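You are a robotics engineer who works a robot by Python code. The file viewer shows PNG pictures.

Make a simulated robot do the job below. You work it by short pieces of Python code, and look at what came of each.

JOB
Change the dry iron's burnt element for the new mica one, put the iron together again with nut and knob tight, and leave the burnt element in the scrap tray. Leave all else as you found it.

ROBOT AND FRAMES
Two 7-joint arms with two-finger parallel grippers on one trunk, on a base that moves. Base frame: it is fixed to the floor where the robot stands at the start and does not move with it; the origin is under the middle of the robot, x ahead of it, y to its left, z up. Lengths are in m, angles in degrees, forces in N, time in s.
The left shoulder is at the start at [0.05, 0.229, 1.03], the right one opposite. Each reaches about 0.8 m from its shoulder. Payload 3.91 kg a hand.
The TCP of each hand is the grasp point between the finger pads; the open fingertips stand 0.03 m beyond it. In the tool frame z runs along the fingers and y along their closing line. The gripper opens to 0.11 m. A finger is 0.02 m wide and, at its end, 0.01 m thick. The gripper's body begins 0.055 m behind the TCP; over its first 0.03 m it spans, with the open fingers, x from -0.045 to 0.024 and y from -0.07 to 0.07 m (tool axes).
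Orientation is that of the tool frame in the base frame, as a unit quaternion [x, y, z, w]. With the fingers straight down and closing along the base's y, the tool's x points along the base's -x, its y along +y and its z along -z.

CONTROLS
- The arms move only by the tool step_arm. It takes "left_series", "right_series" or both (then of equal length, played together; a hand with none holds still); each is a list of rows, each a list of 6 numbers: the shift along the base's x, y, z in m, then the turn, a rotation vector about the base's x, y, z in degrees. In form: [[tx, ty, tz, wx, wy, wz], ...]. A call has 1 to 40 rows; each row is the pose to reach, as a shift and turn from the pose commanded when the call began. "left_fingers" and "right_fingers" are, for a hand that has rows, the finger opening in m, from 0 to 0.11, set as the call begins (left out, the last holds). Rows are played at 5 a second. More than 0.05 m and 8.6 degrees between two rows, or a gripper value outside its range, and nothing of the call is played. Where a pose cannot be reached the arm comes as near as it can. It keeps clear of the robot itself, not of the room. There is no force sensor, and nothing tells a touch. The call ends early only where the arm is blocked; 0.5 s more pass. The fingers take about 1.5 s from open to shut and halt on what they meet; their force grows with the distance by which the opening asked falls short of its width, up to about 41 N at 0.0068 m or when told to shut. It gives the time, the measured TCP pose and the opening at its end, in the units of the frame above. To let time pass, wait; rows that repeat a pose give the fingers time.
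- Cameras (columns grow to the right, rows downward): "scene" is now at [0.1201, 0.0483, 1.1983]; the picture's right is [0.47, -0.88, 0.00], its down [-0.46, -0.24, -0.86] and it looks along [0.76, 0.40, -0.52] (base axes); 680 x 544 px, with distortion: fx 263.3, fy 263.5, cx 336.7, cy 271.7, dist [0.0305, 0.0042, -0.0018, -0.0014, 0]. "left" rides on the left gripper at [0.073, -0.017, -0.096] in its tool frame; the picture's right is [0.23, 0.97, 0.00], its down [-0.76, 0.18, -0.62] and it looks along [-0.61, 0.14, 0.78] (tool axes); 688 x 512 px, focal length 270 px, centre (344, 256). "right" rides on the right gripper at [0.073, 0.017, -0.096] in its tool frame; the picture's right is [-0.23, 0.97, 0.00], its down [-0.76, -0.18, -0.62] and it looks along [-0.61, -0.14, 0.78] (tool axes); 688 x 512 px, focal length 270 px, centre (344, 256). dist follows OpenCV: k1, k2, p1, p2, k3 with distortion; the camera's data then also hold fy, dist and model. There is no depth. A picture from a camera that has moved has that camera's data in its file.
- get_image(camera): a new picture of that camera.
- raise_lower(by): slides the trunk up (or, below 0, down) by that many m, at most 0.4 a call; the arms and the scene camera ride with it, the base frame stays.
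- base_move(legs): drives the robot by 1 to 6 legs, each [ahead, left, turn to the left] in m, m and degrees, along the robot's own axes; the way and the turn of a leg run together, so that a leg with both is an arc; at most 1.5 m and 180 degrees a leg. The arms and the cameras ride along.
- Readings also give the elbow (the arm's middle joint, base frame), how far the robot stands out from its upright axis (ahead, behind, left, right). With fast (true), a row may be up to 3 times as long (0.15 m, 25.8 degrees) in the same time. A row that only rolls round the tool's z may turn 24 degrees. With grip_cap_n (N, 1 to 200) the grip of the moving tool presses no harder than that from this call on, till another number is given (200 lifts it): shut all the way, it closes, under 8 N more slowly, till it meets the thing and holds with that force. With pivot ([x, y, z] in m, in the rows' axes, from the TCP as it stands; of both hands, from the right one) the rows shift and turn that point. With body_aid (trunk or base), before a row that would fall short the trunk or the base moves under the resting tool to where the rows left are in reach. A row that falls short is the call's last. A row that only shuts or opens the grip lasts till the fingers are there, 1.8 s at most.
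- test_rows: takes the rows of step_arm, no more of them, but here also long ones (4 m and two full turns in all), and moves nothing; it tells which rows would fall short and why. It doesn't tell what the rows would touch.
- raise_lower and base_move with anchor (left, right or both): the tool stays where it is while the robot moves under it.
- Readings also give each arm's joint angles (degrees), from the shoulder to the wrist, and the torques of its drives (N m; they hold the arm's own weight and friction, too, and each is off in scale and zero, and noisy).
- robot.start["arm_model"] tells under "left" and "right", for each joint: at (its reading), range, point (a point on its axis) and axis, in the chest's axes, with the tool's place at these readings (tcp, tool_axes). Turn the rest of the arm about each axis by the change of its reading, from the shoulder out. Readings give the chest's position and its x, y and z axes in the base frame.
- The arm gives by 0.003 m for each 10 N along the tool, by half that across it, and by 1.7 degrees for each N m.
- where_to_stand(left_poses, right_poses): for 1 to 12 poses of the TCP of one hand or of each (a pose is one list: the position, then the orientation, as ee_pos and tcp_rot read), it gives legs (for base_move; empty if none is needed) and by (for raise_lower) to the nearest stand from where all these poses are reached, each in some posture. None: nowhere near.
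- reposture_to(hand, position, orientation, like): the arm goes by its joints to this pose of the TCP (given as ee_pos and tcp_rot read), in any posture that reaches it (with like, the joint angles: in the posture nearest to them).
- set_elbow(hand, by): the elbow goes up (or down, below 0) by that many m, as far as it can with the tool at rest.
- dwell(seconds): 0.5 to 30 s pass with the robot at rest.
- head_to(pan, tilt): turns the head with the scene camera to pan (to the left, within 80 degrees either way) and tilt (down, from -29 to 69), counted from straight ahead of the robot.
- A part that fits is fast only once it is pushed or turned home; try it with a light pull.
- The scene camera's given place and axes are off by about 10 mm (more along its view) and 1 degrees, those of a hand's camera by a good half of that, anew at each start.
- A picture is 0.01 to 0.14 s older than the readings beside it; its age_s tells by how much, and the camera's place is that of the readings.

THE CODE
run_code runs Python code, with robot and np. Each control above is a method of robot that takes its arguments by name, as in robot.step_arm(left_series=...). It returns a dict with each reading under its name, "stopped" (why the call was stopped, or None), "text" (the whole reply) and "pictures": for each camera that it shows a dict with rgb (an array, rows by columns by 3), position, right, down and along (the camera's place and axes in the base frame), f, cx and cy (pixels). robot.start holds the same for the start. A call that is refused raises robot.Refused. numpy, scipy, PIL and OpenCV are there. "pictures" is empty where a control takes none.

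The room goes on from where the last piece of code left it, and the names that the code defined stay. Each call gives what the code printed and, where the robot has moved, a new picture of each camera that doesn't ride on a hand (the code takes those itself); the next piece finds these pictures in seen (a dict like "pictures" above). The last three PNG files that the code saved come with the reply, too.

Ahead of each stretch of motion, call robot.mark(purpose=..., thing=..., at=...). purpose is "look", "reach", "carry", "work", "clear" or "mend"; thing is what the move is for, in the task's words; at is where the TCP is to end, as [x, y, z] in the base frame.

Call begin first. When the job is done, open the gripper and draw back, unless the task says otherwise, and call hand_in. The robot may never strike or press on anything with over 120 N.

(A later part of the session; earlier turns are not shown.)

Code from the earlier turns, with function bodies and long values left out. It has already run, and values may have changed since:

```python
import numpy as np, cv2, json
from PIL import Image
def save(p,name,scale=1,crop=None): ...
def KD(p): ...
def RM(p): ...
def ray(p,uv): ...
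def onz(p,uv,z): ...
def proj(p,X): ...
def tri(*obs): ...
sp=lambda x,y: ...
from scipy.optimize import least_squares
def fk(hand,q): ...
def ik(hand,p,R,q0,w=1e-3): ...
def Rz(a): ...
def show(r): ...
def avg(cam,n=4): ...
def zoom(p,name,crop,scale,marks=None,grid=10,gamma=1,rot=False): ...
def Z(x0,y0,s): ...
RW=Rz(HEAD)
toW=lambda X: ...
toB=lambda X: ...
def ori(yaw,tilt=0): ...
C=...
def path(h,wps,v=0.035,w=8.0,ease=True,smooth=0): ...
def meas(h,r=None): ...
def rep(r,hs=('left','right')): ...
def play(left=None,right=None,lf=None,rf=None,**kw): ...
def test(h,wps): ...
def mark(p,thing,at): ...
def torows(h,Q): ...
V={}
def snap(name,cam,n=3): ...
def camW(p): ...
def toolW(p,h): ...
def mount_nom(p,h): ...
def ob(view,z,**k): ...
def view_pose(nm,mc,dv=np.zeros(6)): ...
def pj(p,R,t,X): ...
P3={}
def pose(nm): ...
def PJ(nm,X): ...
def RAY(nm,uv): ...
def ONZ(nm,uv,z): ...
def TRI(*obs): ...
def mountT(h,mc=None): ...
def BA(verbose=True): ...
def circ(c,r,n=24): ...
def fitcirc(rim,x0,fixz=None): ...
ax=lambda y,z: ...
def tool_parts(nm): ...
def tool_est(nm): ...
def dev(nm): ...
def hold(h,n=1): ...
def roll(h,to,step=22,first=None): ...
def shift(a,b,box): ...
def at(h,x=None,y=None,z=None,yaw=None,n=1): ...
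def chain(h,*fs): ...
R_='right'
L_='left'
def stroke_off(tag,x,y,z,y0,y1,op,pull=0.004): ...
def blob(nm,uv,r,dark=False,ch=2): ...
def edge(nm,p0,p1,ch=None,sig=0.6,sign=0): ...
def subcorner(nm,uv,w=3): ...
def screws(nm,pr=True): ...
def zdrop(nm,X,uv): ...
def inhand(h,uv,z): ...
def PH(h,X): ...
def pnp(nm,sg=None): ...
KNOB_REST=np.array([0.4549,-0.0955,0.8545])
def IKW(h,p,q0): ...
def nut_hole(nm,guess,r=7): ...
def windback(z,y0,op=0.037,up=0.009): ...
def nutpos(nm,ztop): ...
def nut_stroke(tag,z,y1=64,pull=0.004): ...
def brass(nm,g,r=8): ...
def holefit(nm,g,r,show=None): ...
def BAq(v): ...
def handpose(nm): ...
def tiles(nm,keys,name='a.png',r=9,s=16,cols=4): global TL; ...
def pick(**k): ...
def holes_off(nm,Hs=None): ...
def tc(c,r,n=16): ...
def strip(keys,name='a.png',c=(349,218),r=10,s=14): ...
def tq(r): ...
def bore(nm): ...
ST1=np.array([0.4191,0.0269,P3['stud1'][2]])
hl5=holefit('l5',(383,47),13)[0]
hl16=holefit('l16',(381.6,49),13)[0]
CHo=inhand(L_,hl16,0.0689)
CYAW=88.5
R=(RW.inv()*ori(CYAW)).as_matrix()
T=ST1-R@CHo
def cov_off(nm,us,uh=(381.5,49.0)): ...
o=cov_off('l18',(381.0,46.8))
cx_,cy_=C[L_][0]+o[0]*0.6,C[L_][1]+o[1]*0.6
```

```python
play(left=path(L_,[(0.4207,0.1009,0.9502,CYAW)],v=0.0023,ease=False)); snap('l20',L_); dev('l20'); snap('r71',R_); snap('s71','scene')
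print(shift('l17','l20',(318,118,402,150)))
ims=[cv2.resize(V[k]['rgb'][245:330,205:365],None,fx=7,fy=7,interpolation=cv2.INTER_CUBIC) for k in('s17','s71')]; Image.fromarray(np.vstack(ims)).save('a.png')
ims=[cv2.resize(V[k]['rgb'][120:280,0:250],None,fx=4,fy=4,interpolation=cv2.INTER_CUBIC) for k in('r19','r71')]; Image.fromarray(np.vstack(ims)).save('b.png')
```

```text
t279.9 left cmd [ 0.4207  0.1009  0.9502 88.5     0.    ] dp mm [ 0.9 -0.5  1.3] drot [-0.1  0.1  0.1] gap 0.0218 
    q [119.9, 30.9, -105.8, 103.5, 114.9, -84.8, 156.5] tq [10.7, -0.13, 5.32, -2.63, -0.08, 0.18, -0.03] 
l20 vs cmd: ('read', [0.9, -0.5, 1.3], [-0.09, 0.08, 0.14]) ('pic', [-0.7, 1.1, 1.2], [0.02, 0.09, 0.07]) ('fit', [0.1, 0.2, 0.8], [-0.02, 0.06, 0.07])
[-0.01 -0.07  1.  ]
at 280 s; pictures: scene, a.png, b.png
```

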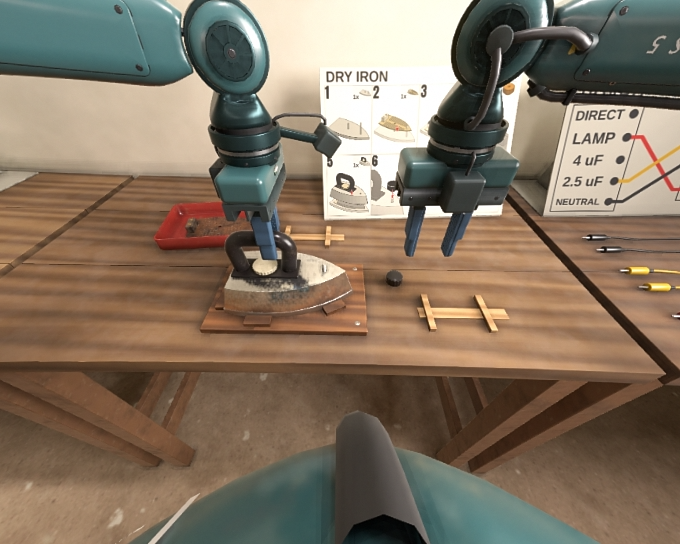

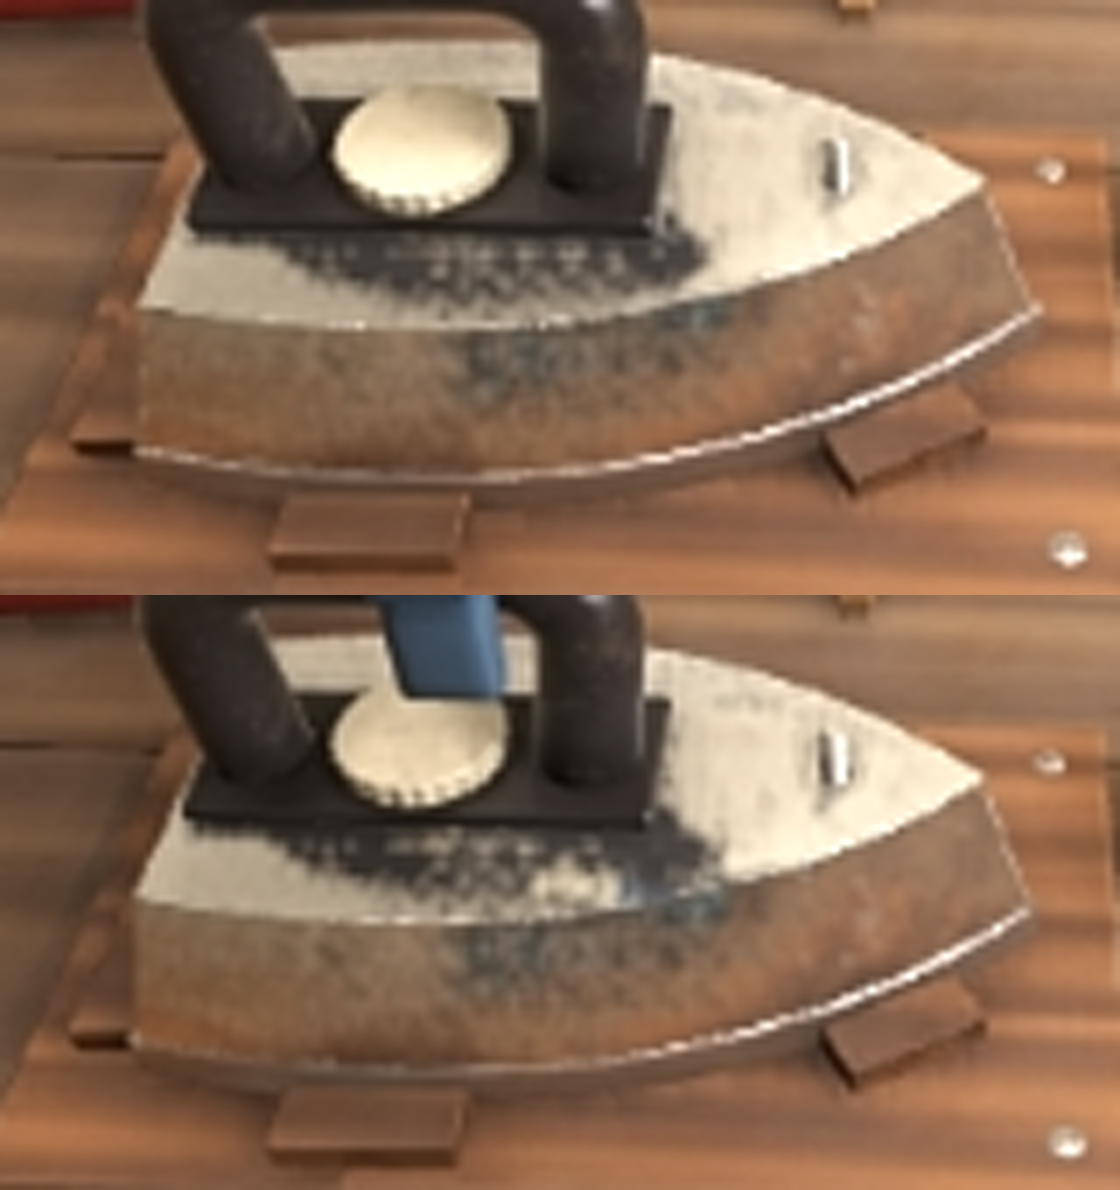

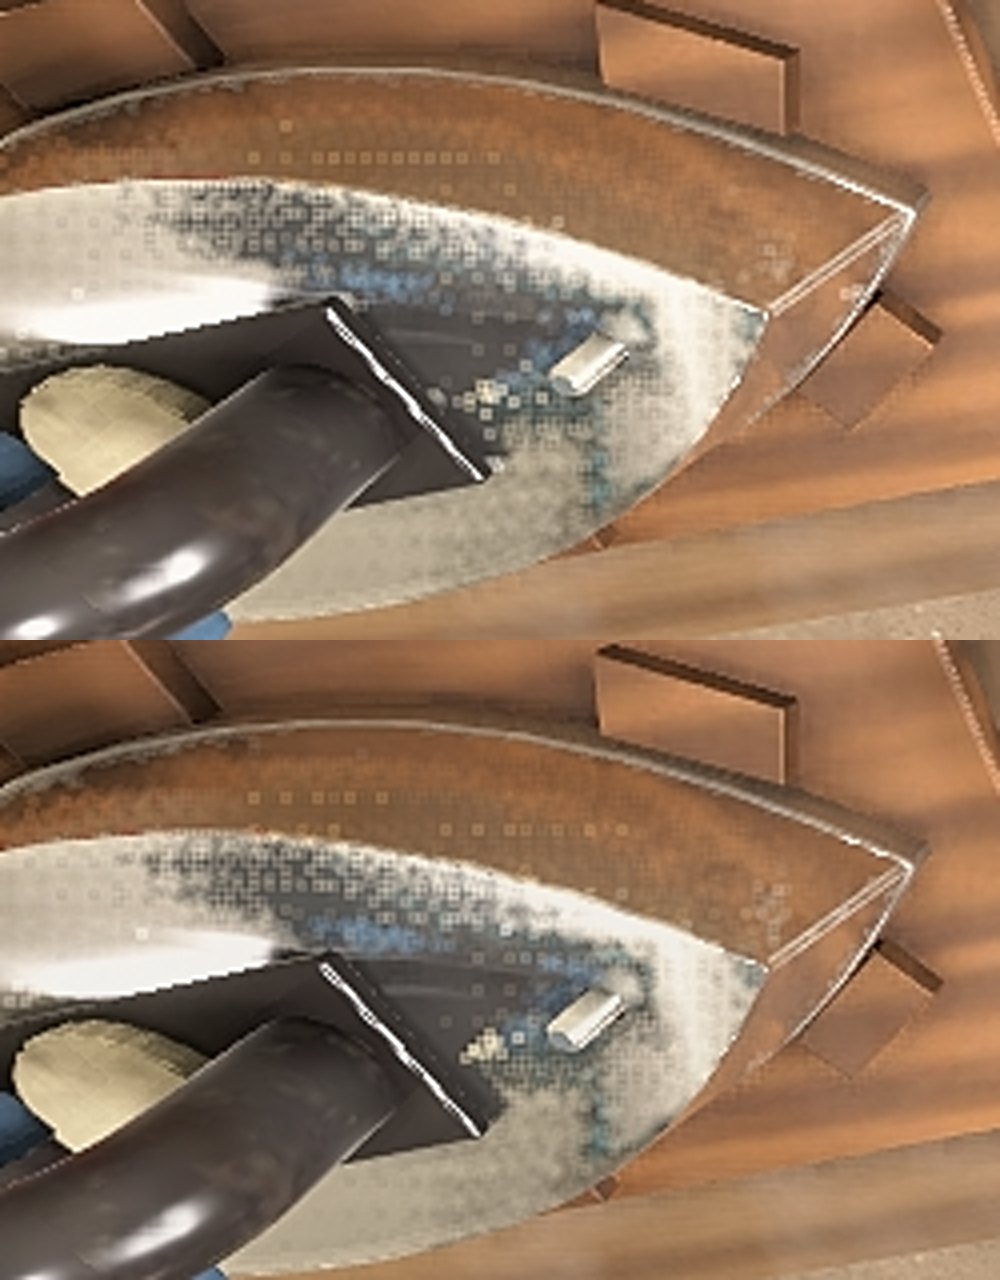

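```python
screws('r71'); pnp('r71')
def darkblob(nm,g,r):
    im=V[nm]['rgb'].astype(np.float32); x0,y0=int(g[0])-r,int(g[1])-r
    P=cv2.resize(im[y0:y0+2*r+1,x0:x0+2*r+1],None,fx=3,fy=3); s=P[...,0]-P[...,2]
    m=(s<np.median(np.r_[s[0],s[-1]])*0.45).astype(np.uint8); cs,_=cv2.findContours(m,cv2.RETR_EXTERNAL,cv2.CHAIN_APPROX_NONE); M=cv2.moments(cv2.convexHull(max(cs,key=cv2.contourArea)))
    return np.array([x0+(M['m10']/M['m00']+.5)/3-.5,y0+(M['m01']/M['m00']+.5)/3-.5])
u=darkblob('r71',PJ('r71',[0.455,-0.0955,0.833]),32); kb=ONZ('r71',u,0.8335); print(u,kb)
zoom(V['r71'],'b.png',(260,60,345,140),8,marks=PJ('r71',circ([kb[0],kb[1],0.836],0.014,12)))
kb=np.clip(kb[:2],KNOB_REST[:2]-0.002,KNOB_REST[:2]+0.002)
mark('clear','cover',(0.36,0.38,1.03))
play(left=chain(L_,lambda:at(L_,z=0.9514,n=3),lambda:path(L_,[(0.4207,0.101,0.985,CYAW),(0.42,0.11,1.012,CYAW-2)],v=[0.014,0.02],ease=False)),lf=0.05)
mark('reach','knob',(kb[0],kb[1],0.8545))
Ql=path(L_,[(0.40,0.25,1.03,60),(0.35,0.38,1.03,20)],v=0.03,smooth=1)
Qr=chain(R_,lambda:hold(R_,2),lambda:path(R_,[(0.45,-0.10,0.92,-125),(kb[0],kb[1],0.885,-98),(kb[0],kb[1],0.8545,-92)],v=[0.025,0.018,0.01],smooth=1),lambda:hold(R_,1))
play(left=Ql,right=Qr); snap('r72',R_); dev('r72'); snap('s72','scene')
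zoom(V['r72'],'a.png',(270,130,430,290),5,marks=PH(R_,circ([0,0,0.0185],0.014,12)))
```

```text
r71 scr_f [264.6 226.5] [0.  0.2] old [0. 0.]
r71 scr_b [200.4  89. ] [0.1 0.1] old [0. 0.]
r71 pnp {'scr_f': [0.0, -0.1], 'scr_b': [-0.0, 0.0]}
r71 vs cmd: ('read', [-0.6, 0.7, 0.0], [-0.09, -0.35, -0.19]) ('pic', [-0.7, 0.1, -0.1], [-0.14, -0.32, -0.16]) ('fit', [-0.4, 0.3, -0.1], [-0.08, -0.24, -0.11])
[299.605  100.8504] [ 0.4555 -0.0947  0.8335]
t281.8 left cmd [ 0.42   0.11   1.012 86.5    0.   ] dp mm [ 1.3 -1.7 -1.7] drot [-0.2  0.1  0. ] gap 0.0495 
    q [124.0, 31.4, -101.4, 98.9, 119.5, -92.5, 151.8] tq [11.78, -0.32, 5.38, -2.97, -0.04, 0.05, 0.0] 
t285.5 left cmd [ 0.35  0.38  1.03 20.    0.  ] dp mm [-1.3  0.6  0.5] drot [0.  0.  0.1] gap 0.0495 
    q [128.2, 76.4, -96.8, 109.1, 109.7, -115.4, 56.7] tq [7.24, -5.33, 5.14, -1.71, -0.01, -0.03, -0.01] 
t285.5 right cmd [  0.4555  -0.0947   0.8545 -92.       0.    ] dp mm [-0.6 -0.2  1.2] drot [-0.2 -0.  -0.3] gap 0.0405 
    q [95.5, 29.7, -94.4, 98.6, -85.6, 87.8, -19.1] tq [12.91, -0.22, 7.05, -0.53, -0.06, 0.03, -0.08] 
r72 vs cmd: ('read', [-0.6, -0.2, 1.2], [-0.16, -0.01, -0.25]) ('pic', [-1.0, -0.5, -0.1], [-0.3, 0.04, -0.25]) ('fit', [-0.5, -0.2, 0.4], [-0.15, 0.01, -0.17])
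at 286 s; pictures: scene, b.png, a.png
```

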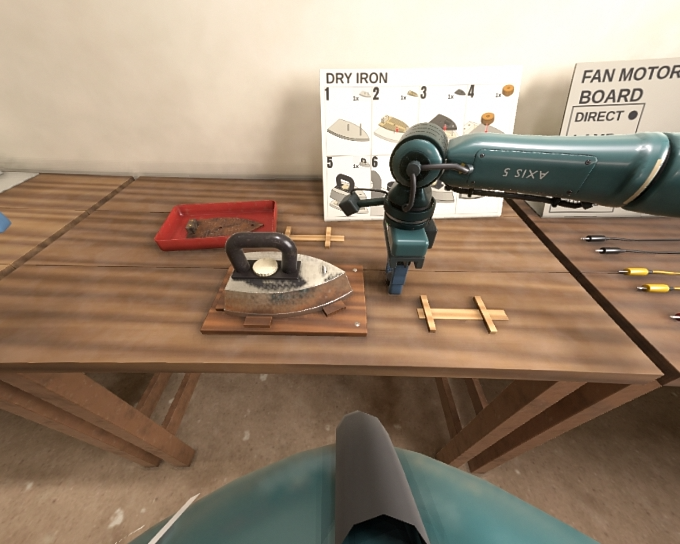

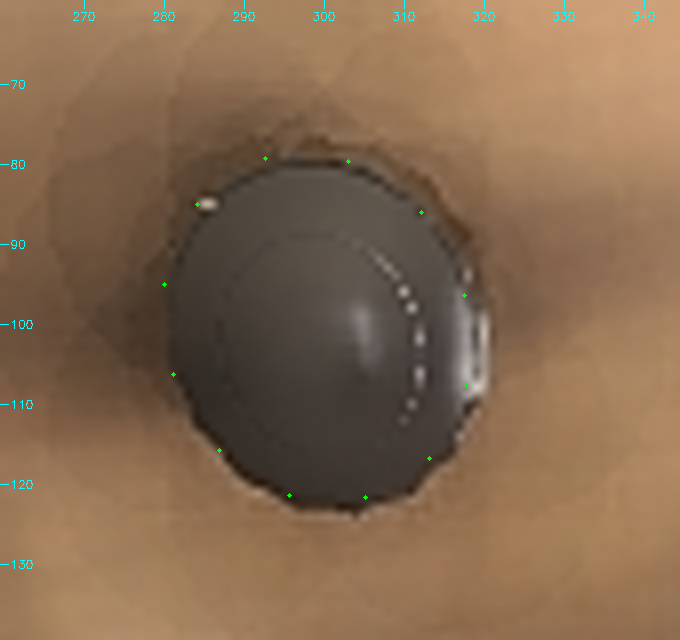

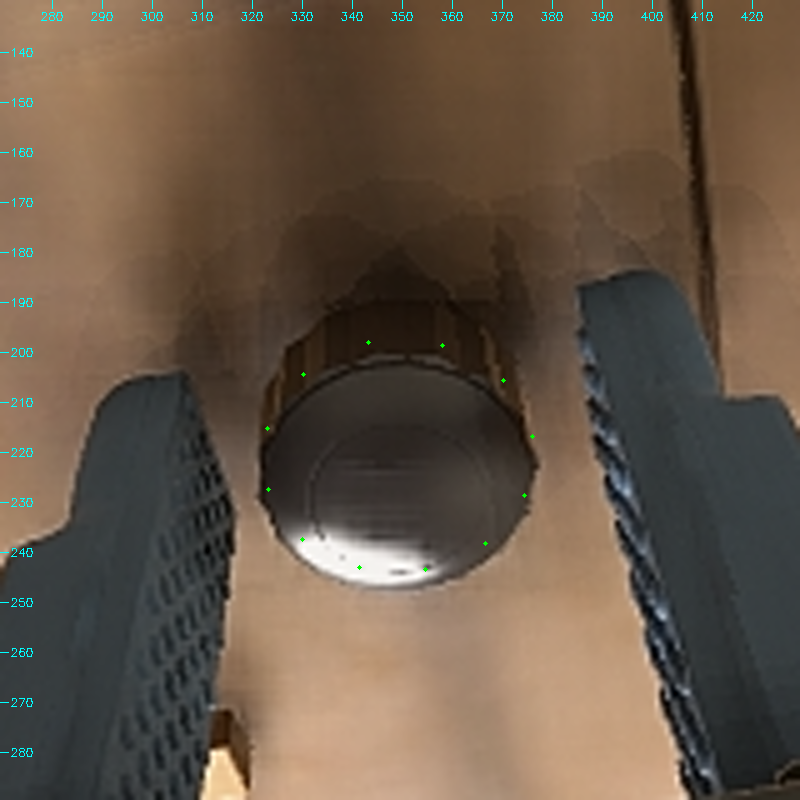

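```python
play(right=chain(R_,lambda:at(R_,kb[0],kb[1]-0.0014,n=4)),rf=0.0); snap('r73',R_)
print(shift('r16','r73',(328,184,372,250)))
KX,KY=0.4191,0.0269
mark('carry','knob',(KX,KY,0.923))
play(right=chain(R_,lambda:path(R_,[(kb[0],kb[1]-0.0014,0.885,-88),(0.445,-0.07,0.94,-30),(0.423,0.01,0.955,45),(KX,KY,0.95,62),(KX,KY,0.937,64)],v=[0.012,0.03,0.03,0.012,0.005],w=8.3,smooth=1),lambda:hold(R_,2))); snap('r74',R_); dev('r74'); snap('s74','scene')
screws('r74')
zoom(V['r74'],'a.png',(270,130,430,290),5,marks=PH(R_,circ([0,0,0.0185],0.014,12)))
tiles('r74',['ch_b1','ch_b2','ch_f1','ch_f2','cr_f1','nose_lo','nose_hi','brd_br'],'b.png')
zoom(V['s74'],'c.png',(295,225,360,295),12,marks=PJ('s74',[ST1]))
```

```text
t286.4 right cmd [  0.4555  -0.0961   0.8545 -92.       0.    ] dp mm [-0.7  0.4  0.8] drot [-0.2 -0.  -0.3] gap 0.0265 
    q [95.5, 29.8, -94.4, 98.7, -85.6, 87.8, -19.2] tq [13.28, -0.58, 6.94, -0.35, -0.07, 0.02, -0.05] 
[0.24 1.27 0.99]
t291.9 right cmd [ 0.4191  0.0269  0.937  64.      0.    ] dp mm [-0.3  0.1  0. ] drot [-0.1 -0.1 -0. ] gap 0.0265 
    q [98.0, 9.6, -81.7, 89.7, -82.1, 99.6, -162.6] tq [13.38, 0.48, 6.88, -0.59, -0.04, 0.05, 0.0] 
r74 vs cmd: ('read', [-0.3, 0.1, 0.0], [-0.09, -0.07, -0.01]) ('pic', [1.1, 0.9, -0.1], [0.02, -0.0, -0.15]) ('fit', [0.3, 0.3, -0.0], [-0.03, -0.02, -0.05])
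r74 scr_f [372.8  28.9] [ 0.1 -0.6] old [0. 0.]
r74 scr_b [240.9 157. ] [-0.4 -0.1] old [0. 0.]
at 292 s; pictures: scene, a.png, b.png, c.png
```

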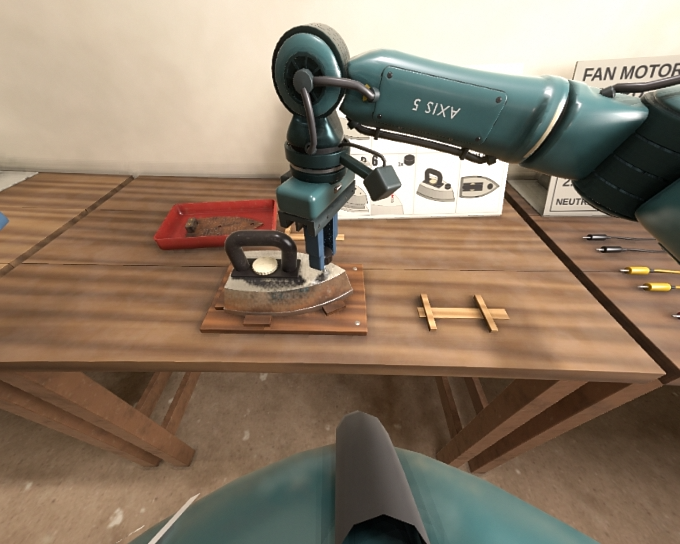

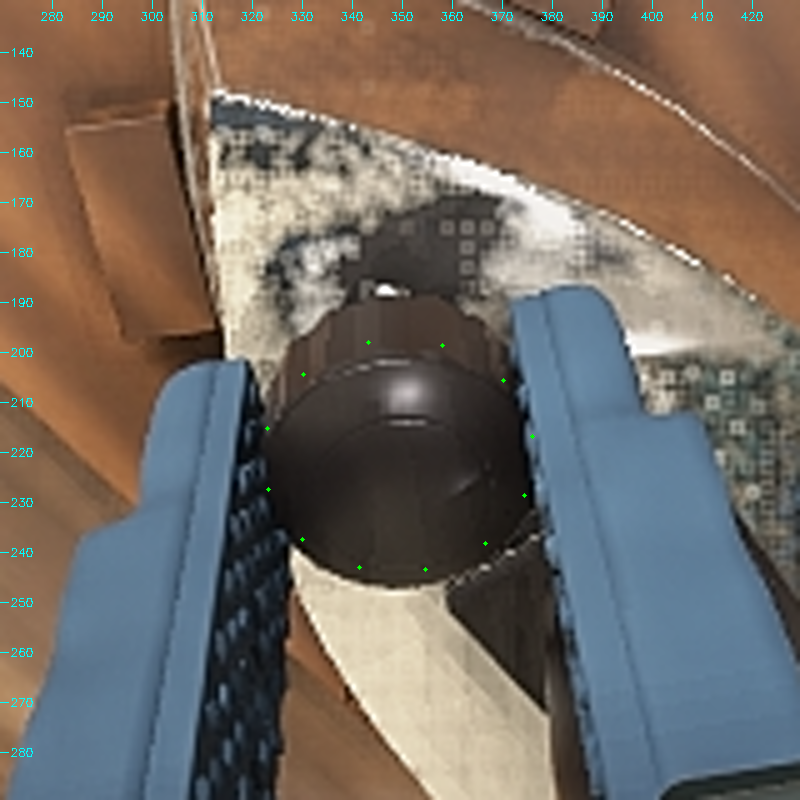

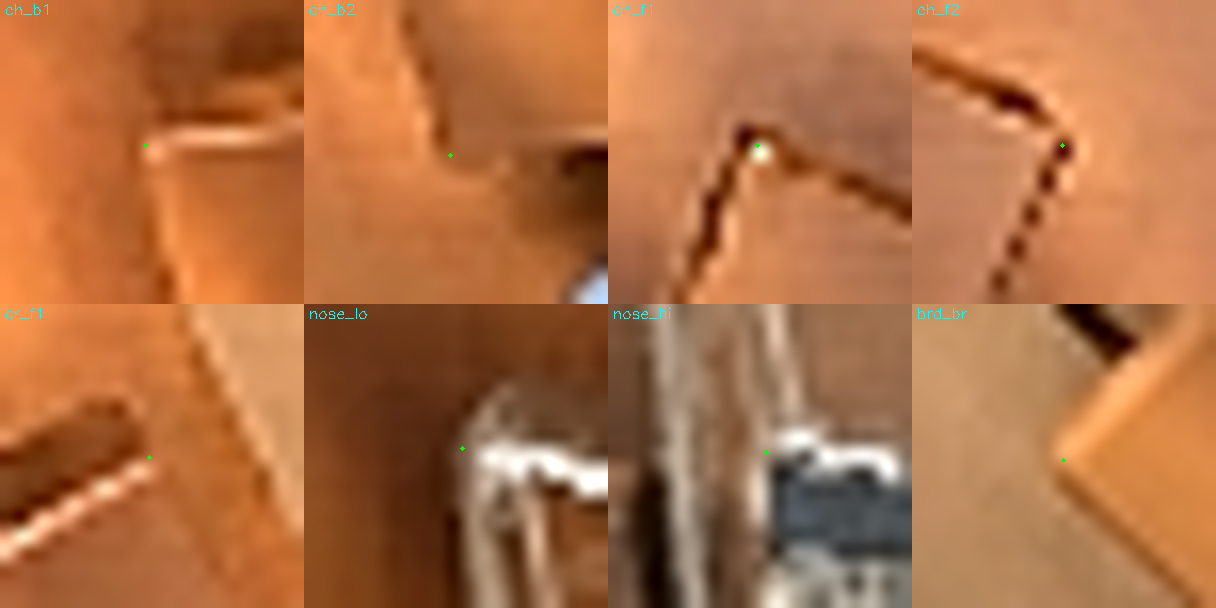

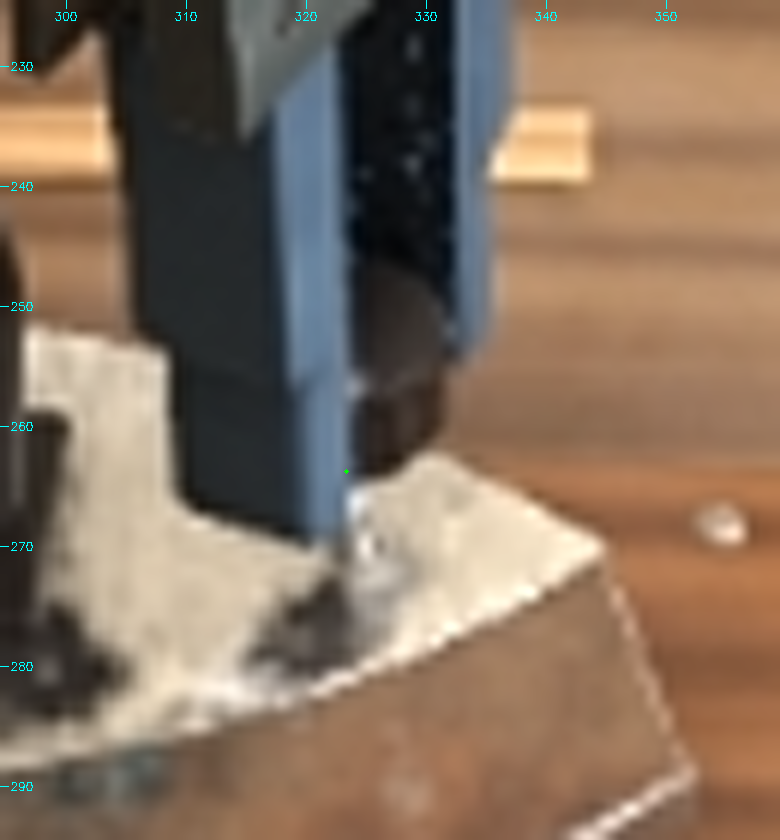

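```python
pick(ch_b1=(146,143),ch_b2=(446,163),ch_f1=(752,141),ch_f2=(1070,138),cr_f1=(154,464),brd_br=(1052,457)); pnp('r74')
def far(nm): return np.mean([edge(nm,(x,238),(x,253),sign=1)[1] for x in(346,348,350,352)])
rows=[]
for nm,turn in(('r4',0),('r5',0),('r6',90),('r7',340),('r9',340),('r10',682),('r13',1372)):
    R,t=handpose(nm); X=R.T@(np.r_[P3['stud1'][:2],0.9022+turn/360*0.001]-t)
    pred=PH(R_,circ(X,0.014,90))[:,1].max(); rows.append(far(nm)-pred); print(nm,(X*1000).round(1),'far',round(far(nm),2),'pred',round(pred,2))
b=np.median(rows); zk=0.9022-0.8829; zt=0.8550-0.8187-zk
s=least_squares(lambda x:[PH(R_,circ([x[0],0,zt],0.014,180))[:,1].max()+b-far('r74')],[0.],x_scale=1e-3); kx=s.x[0]; print('bias',b,'rim z',zt,'x in hand',kx)
R,t=handpose('r74'); off=R@np.array([kx,0,zt+zk])+t-ST1; print('knob bottom - stud top',(off*1000).round(2))
print('nose shift',ONZ('r74',np.array(PJ('r74',P3['nose_lo']))+[14/16,4/16],P3['nose_lo'][2])-P3['nose_lo'])
```

```text
r74 pnp {'scr_f': [0.0, 0.0], 'scr_b': [-0.0, 0.0], 'ch_b1': [-0.3, 0.1], 'ch_b2': [0.0, -0.4], 'ch_f1': [0.3, -0.0], 'ch_f2': [-0.3, 0.3], 'cr_f1': [0.1, -0.3], 'brd_br': [0.2, 0.1]}
r74 vs cmd: ('read', [-0.3, 0.1, 0.0], [-0.09, -0.07, -0.01]) ('pic', [1.1, 0.9, -0.1], [0.02, -0.0, -0.15]) ('fit', [0.4, 0.6, -0.8], [-0.03, -0.02, -0.02])
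r4 [ 1.3 -2.3 15.3] far 247.2 pred 246.38
r5 [ 1.3 -0.3 16.2] far 245.47 pred 244.68
r6 [ 1.   0.1 15.9] far 245.72 pred 245.28
r7 [ 1.   0.  16.4] far 245.59 pred 244.75
r9 [ 0.   1.1 16.6] far 246.12 pred 245.59
r10 [-0.5  0.1 16.5] far 247.48 pred 246.68
r13 [ 0.3 -0.1 17.6] far 245.38 pred 244.51
bias 0.8012228893319957 rim z 0.017000000000000015 x in hand -0.0006196109918809955
knob bottom - stud top [0.69 1.1  2.77]
nose shift [-0.0003  0.0005  0.    ]
at 292 s; pictures: none, as the robot has not moved
```

```python
KX,KY=0.4188,0.0259
play(right=chain(R_,lambda:at(R_,KX,KY,0.936),lambda:path(R_,[(KX,KY,0.927,64)],v=0.002,ease=False))); snap('r75',R_); dev('r75'); print(far('r75'))
zoom(V['r75'],'a.png',(270,130,430,290),5)
```

```text
t293.4 right cmd [ 0.4188  0.0259  0.927  64.      0.    ] dp mm [0.3 1.6 0.3] drot [-0.2  0.  -0. ] gap 0.0265 
    q [97.3, 9.7, -82.3, 90.1, -82.7, 99.0, -162.4] tq [12.98, -0.76, 6.76, -1.01, -0.36, -0.43, -0.01] 
r75 vs cmd: ('read', [0.3, 1.6, 0.3], [-0.16, 0.02, -0.01]) ('pic', [0.5, 1.0, 1.3], [-0.15, 0.03, -0.21]) ('fit', [0.3, 0.9, 0.5], [-0.1, 0.02, -0.07])
247.23553719008262
at 293 s; pictures: scene, a.png
```

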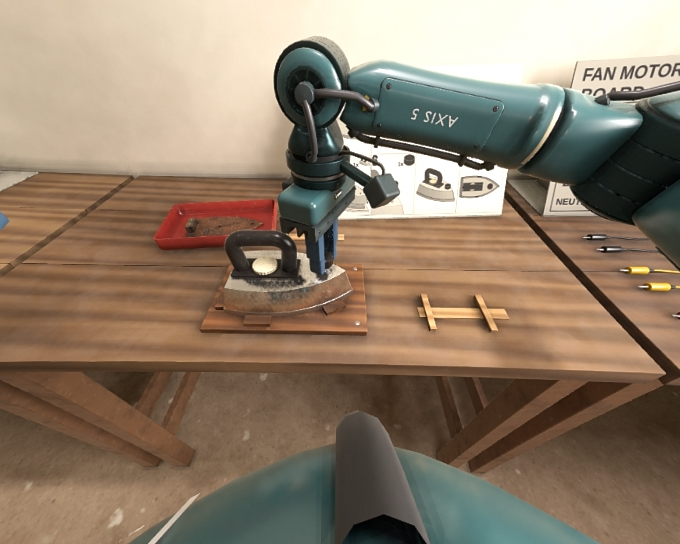

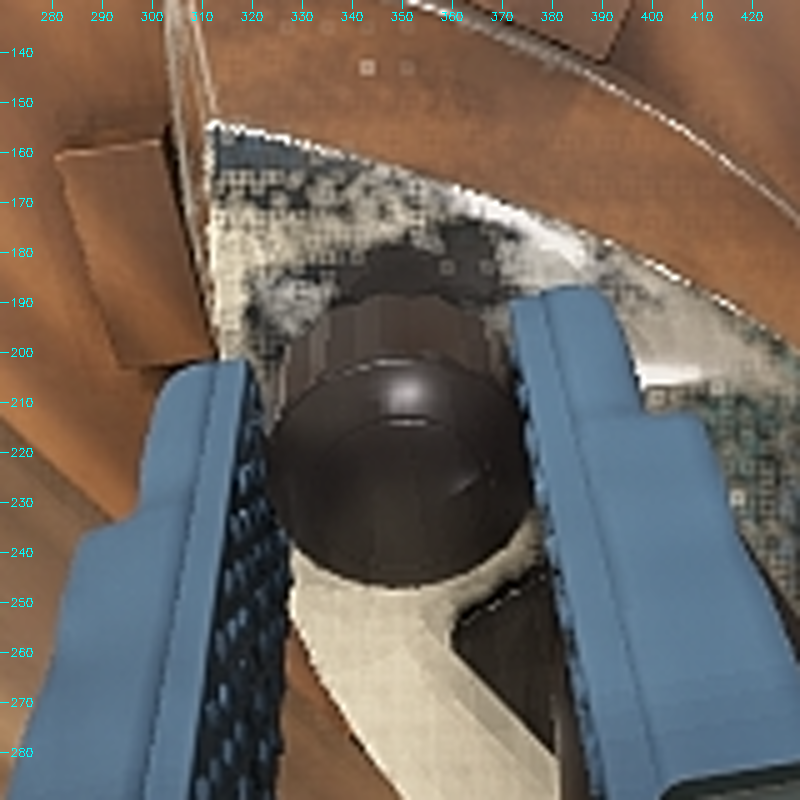

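```python
KX,KY=0.4194,0.0265
play(right=path(R_,[(0.4192,0.0262,0.921,64)],v=0.002,ease=False)); snap('r76',R_); dev('r76')
mark('work','knob (screw on)',C[R_])
Q=chain(R_,lambda:at(R_,KX,KY,0.9206,yaw=59),lambda:roll(R_,-276,step=22,first=[8])); print(robot.test_rows(right_series=torows(R_,Q))['text'])
play(right=Q); snap('r77',R_); dev('r77'); print(far('r77'))
play(right=at(R_,z=0.9255)); snap('r78',R_); dev('r78')
zoom(V['r77'],'a.png',(270,130,430,290),5)
```

```text
t294.4 right cmd [ 0.4192  0.0262  0.921  64.      0.    ] dp mm [-0.3  0.1  2.5] drot [-0.2  0.  -0. ] gap 0.0265 
    q [96.8, 9.9, -82.6, 90.5, -83.1, 98.6, -162.3] tq [11.28, -1.07, 5.65, -1.19, -0.54, -0.74, -0.09] 
r76 vs cmd: ('read', [-0.3, 0.1, 2.5], [-0.16, 0.02, -0.01]) ('pic', [0.7, -0.8, 2.6], [-0.14, 0.02, -0.1]) ('fit', [0.1, -0.2, 1.7], [-0.1, 0.02, -0.04])
every row is in reach
t298.6 right cmd [   0.4194    0.0265    0.9206 -276.        0.    ] dp mm [-1.2  0.3  1.9] drot [-0.3 -0.   0.3] gap 0.0265 
    q [116.4, 8.4, -106.2, 90.6, -63.6, 79.1, 171.6] tq [11.45, -0.36, 5.48, -2.26, -0.04, -0.72, -0.01] 
r77 vs cmd: ('read', [-1.2, 0.3, 1.9], [-0.32, -0.01, 0.33]) ('pic', [-1.0, 0.4, 1.9], [-0.27, -0.06, 0.28]) ('fit', [-0.7, 0.2, 1.3], [-0.2, -0.02, 0.21])
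247.01859504132233
t299.0 right cmd [   0.4194    0.0265    0.9255 -276.        0.    ] dp mm [-1.1  0.3 -2.9] drot [-0.3 -0.   0.3] gap 0.0265 
    q [116.5, 8.5, -106.2, 90.7, -63.5, 79.1, 171.6] tq [15.43, 2.71, 7.68, -3.75, -0.37, -0.15, -0.06] 
r78 vs cmd: ('read', [-1.1, 0.3, -2.9], [-0.32, -0.01, 0.33]) ('pic', [-0.9, 0.4, -2.9], [-0.28, -0.03, 0.27]) ('fit', [-0.7, 0.2, -1.9], [-0.2, -0.01, 0.2])
at 299 s; pictures: scene, a.png
```

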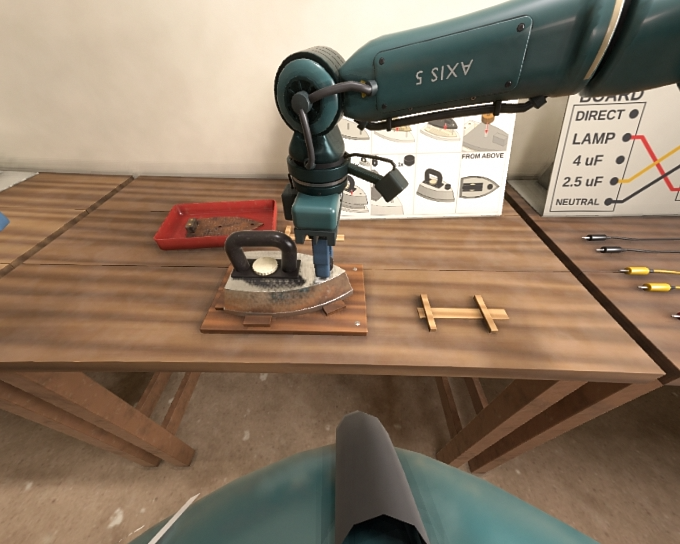

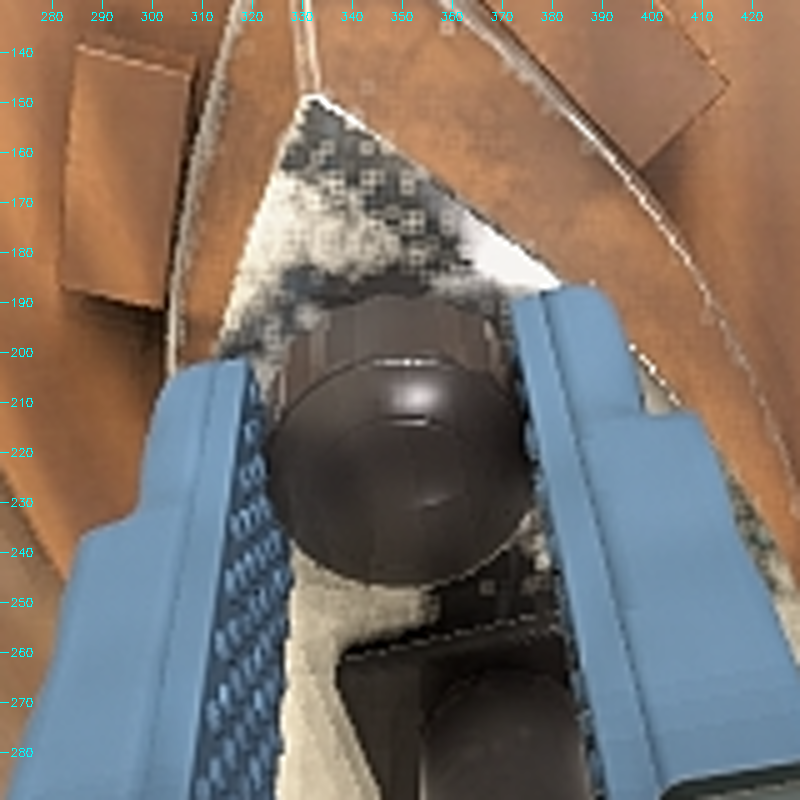

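```python
def knob_back(z,y0): return play(right=chain(R_,lambda:at(R_,KX,KY,z,n=2),lambda:roll(R_,y0,step=23.5)),rf=0.035)
tot=340
for i,z in enumerate((0.9220,0.9210,0.9200)):
    knob_back(z,66); snap(f'r8{i}a',R_,1); print('far',far(f'r8{i}a'))
    r=play(right=chain(R_,lambda:hold(R_,3),lambda:at(R_,z=z-0.0008),lambda:roll(R_,-272,step=23.5)),rf=0.0); snap(f'r8{i}',R_); dev(f'r8{i}'); tot+=338; print('total',tot,tq(r),far(f'r8{i}'))
    if abs(r['right_joint torques'][6])>0.17: break
zoom(V[f'r8{i}'],'a.png',(270,130,430,290),5)
```

```text
t303.0 right cmd [ 0.4194  0.0265  0.922  66.      0.    ] dp mm [-1.   1.2  0.4] drot [0.  0.2 0. ] gap 0.0346 
    q [96.2, 9.9, -82.2, 90.6, -83.6, 98.8, -164.5] tq [13.1, -0.73, 6.88, -0.71, -0.1, -0.04, 0.01] 
far 246.30578512396696
t307.9 right cmd [   0.4194    0.0265    0.9212 -272.        0.    ] dp mm [0.2 0.2 0.6] drot [ 0.3  0.  -0.1] gap 0.0269 
    q [115.7, 8.7, -105.5, 90.7, -64.2, 79.3, 168.2] tq [13.08, 1.37, 5.47, -3.27, -0.48, -0.1, 0.02] 
r80 vs cmd: ('read', [0.2, 0.2, 0.6], [0.32, 0.02, -0.09]) ('pic', [0.6, 1.2, 1.0], [0.17, -0.03, -0.1]) ('fit', [0.3, 0.5, 0.5], [0.16, -0.0, -0.06])
total 678 (0.02, np.float64(-0.08885757837997856)) 245.5
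t312.2 right cmd [ 0.4194  0.0265  0.921  66.      0.    ] dp mm [-0.9  1.2  1.1] drot [-0.1  0.1  0.3] gap 0.0347 
    q [95.7, 9.8, -82.2, 90.7, -84.2, 98.7, -164.6] tq [12.97, 0.33, 7.08, -0.29, -0.02, -0.02, 0.03] 
far 246.7706611570248
t316.9 right cmd [   0.4194    0.0265    0.9202 -272.        0.    ] dp mm [-1.1  1.4  0. ] drot [-0.1 -0.1  0.2] gap 0.0265 
    q [115.0, 8.7, -104.8, 90.8, -65.2, 79.9, 168.6] tq [13.97, 1.07, 6.85, -2.77, -0.06, 0.14, 0.04] 
r81 vs cmd: ('read', [-1.1, 1.4, 0.0], [-0.08, -0.09, 0.16]) ('pic', [0.5, 0.7, 0.5], [-0.04, -0.12, 0.08]) ('fit', [-0.2, 0.7, 0.2], [-0.04, -0.07, 0.08])
total 1016 (0.04, np.float64(0.1605089293610501)) 246.3987603305785
t321.1 right cmd [ 0.4194  0.0265  0.92   66.      0.    ] dp mm [-0.8  1.1  0.6] drot [0.2 0.3 0.3] gap 0.0344 
    q [96.3, 10.0, -82.8, 90.6, -83.3, 98.1, -164.9] tq [13.06, -0.25, 6.82, -0.48, -0.08, 0.07, -0.01] 
far 246.27479338842974
t325.8 right cmd [   0.4194    0.0265    0.9192 -272.        0.    ] dp mm [-0.2  1.8  0.4] drot [ 0.2  0.3 -0.1] gap 0.0265 
    q [114.5, 8.9, -104.3, 90.5, -65.2, 80.3, 168.6] tq [13.42, 1.26, 5.75, -3.41, -0.52, -0.21, 0.02] 
r82 vs cmd: ('read', [-0.2, 1.8, 0.4], [0.23, 0.26, -0.09]) ('pic', [1.1, 0.5, 0.8], [0.23, 0.19, -0.24]) ('fit', [0.3, 0.8, 0.4], [0.15, 0.15, -0.11])
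total 1354 (0.02, np.float64(-0.08885754874393498)) 246.15082644628097
at 326 s; pictures: scene, a.png
```

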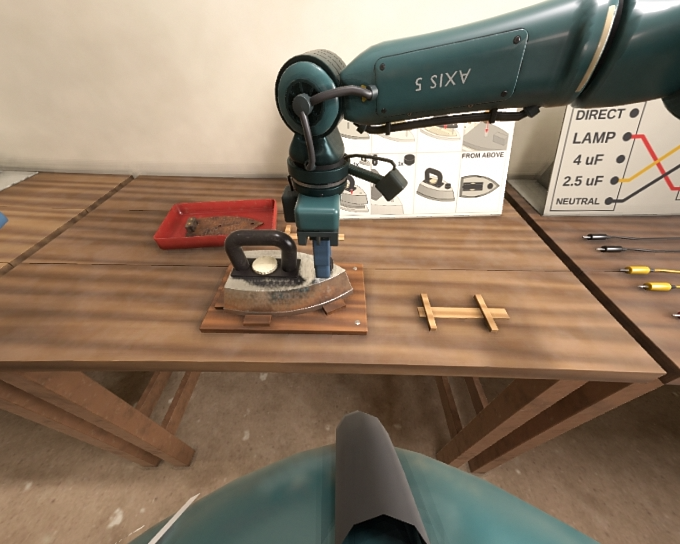

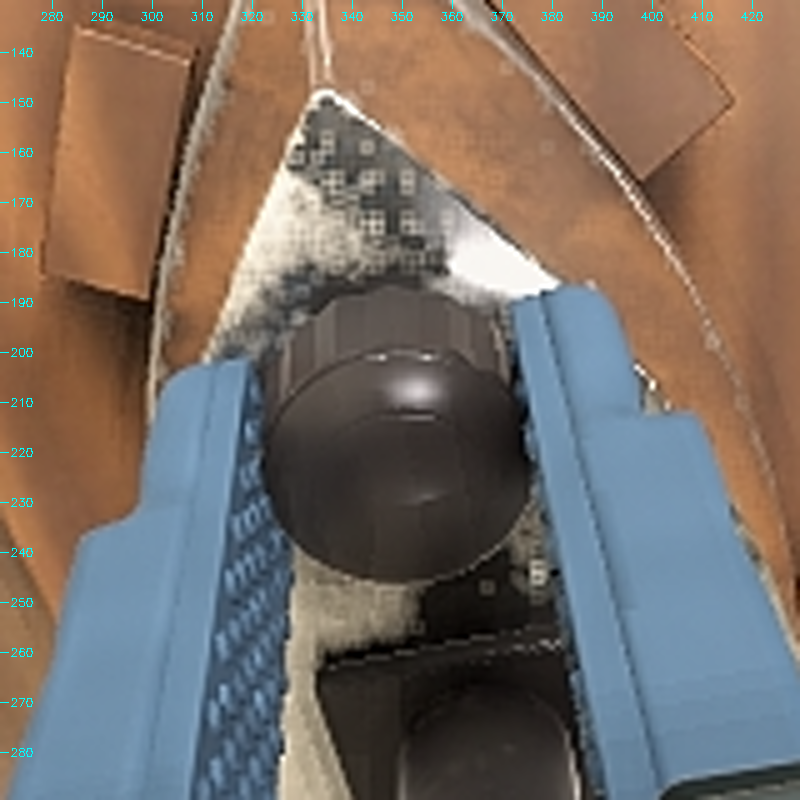

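```python
print(C)
snap('k5r','right'); snap('k5s','scene')
save(V['k5r'],'a.png',1.5)
zoom(V['k5s'],'b.png',(135,150,395,360),4)
```

```text
{'left': array([ 0.35,  0.38,  1.03, 20.  ,  0.  ]), 'right': array([   0.4194,    0.0265,    0.9192, -272.    ,    0.    ])}
at 326 s; pictures: a.png, b.png
```

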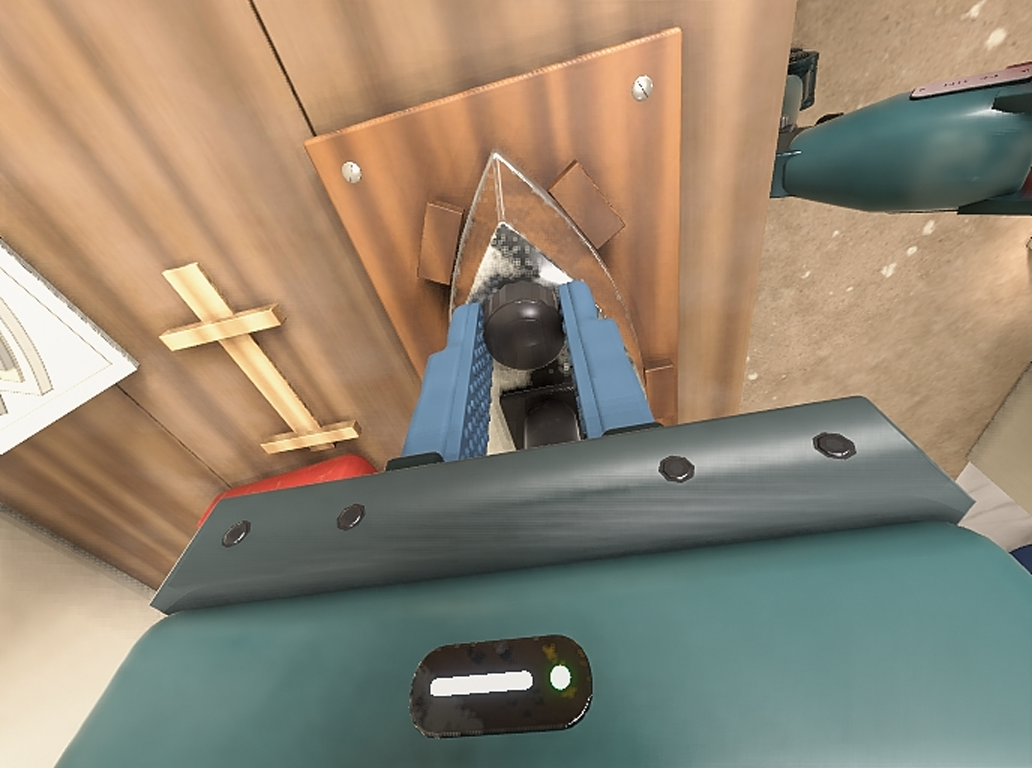

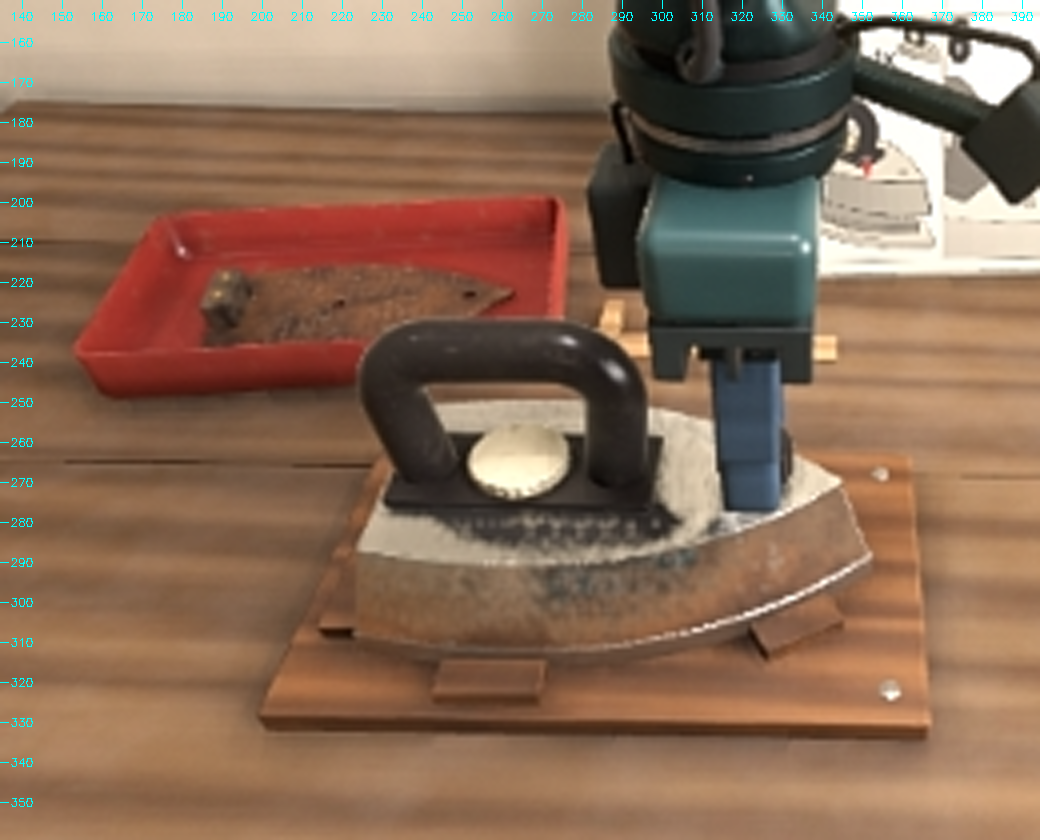

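```python
r=knob_back(0.9192,40)
r=play(right=chain(R_,lambda:hold(R_,3),lambda:roll(R_,-50)),rf=0.0)
print('tq',tq(r),'total',1354+90)
snap('k5a','right'); print(far('k5a')); save(V['k5a'],'a.png',1.2)
```

```text
t329.9 right cmd [ 0.4194  0.0265  0.9192 40.      0.    ] dp mm [0.2 2.  0.6] drot [ 0.2  0.1 -0. ] gap 0.0352 
    q [97.1, 10.1, -83.8, 90.6, -82.7, 97.2, -138.8] tq [13.64, -0.43, 6.93, -0.69, -0.01, 0.12, 0.01] 
t332.4 right cmd [  0.4194   0.0265   0.9192 -50.       0.    ] dp mm [ 0.4 -0.8  0.7] drot [ 0.1 -0.   0.1] gap 0.0272 
    q [99.7, 10.4, -86.9, 90.9, -80.5, 94.6, -49.0] tq [14.44, -0.73, 7.67, -0.88, -0.01, -0.55, 0.16] 
tq (0.16, np.float64(0.14627289013085049)) total 1444
245.25206611570246
at 332 s; pictures: scene, a.png
```

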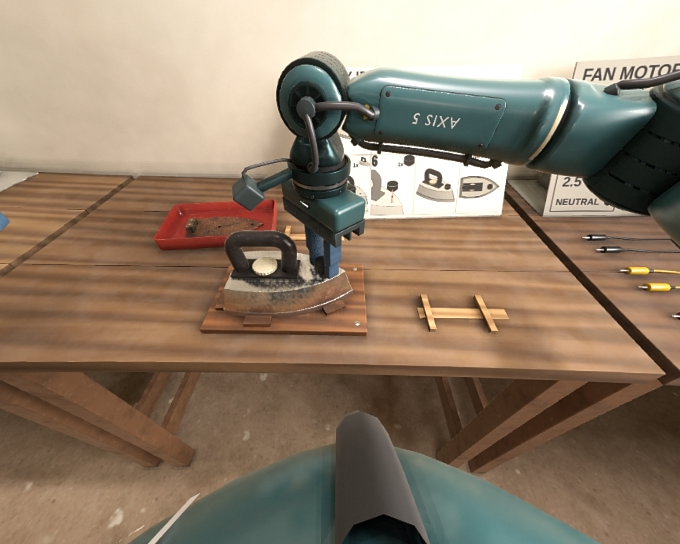

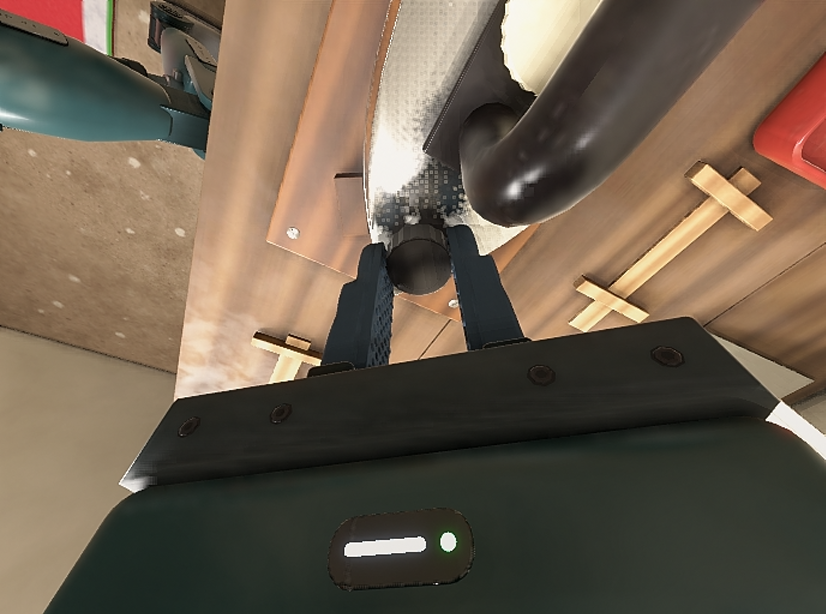

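```python
r=play(right=roll(R_,-110))
print('tq',tq(r),'total',1354+150)
snap('k5b','right'); print(far('k5b')); save(V['k5b'],'a.png',1.2)
```

```text
t333.7 right cmd [   0.4194    0.0265    0.9192 -110.        0.    ] dp mm [-0.  -0.7 -0.3] drot [-0.4 -0.2  0.4] gap 0.0273 
    q [102.5, 10.3, -90.5, 91.0, -77.9, 91.7, 10.4] tq [13.94, 0.52, 6.7, -1.91, -0.58, -0.32, 0.31] 
tq (0.31, np.float64(0.40431914301595023)) total 1504
251.7603305785124
at 334 s; pictures: scene, a.png
```

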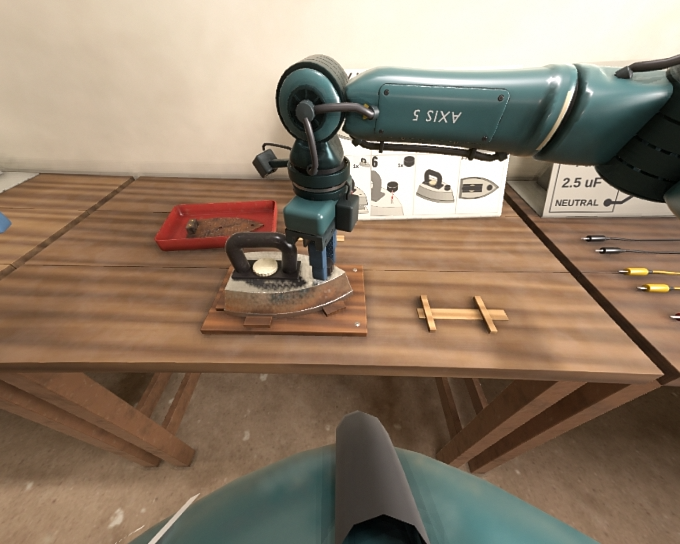

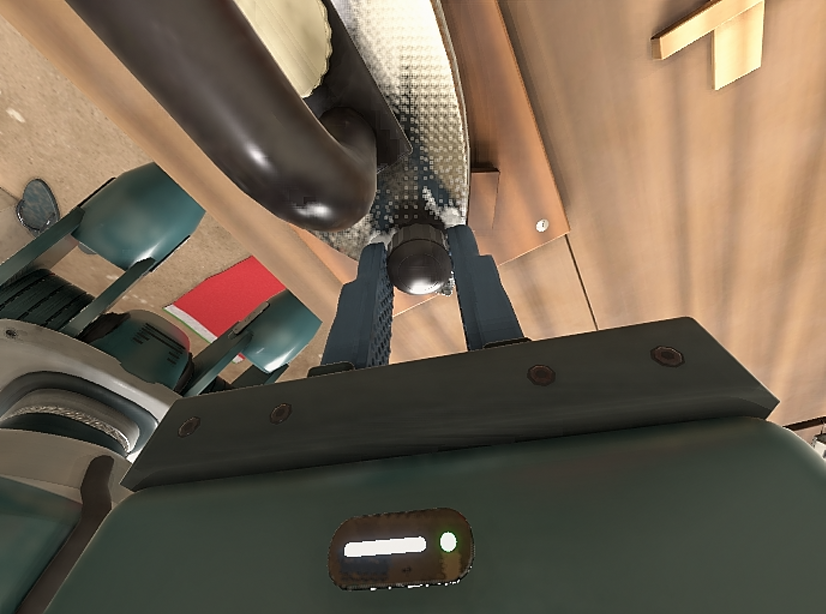

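```python
r=play(right=roll(R_,-155))
print('tq',tq(r),'total',1354+195)
snap('k5c','right'); save(V['k5c'],'a.png',1.2)
```

```text
t334.8 right cmd [   0.4194    0.0265    0.9192 -155.        0.    ] dp mm [0.2 1.3 0.6] drot [ 0.1 -0.1  0.7] gap 0.0263 
    q [104.4, 10.4, -92.8, 90.9, -75.9, 89.5, 54.5] tq [13.4, 1.24, 6.16, -1.83, -0.06, 0.43, 0.37] 
tq (0.37, np.float64(0.661700736033909)) total 1549
at 335 s; pictures: scene, a.png
```

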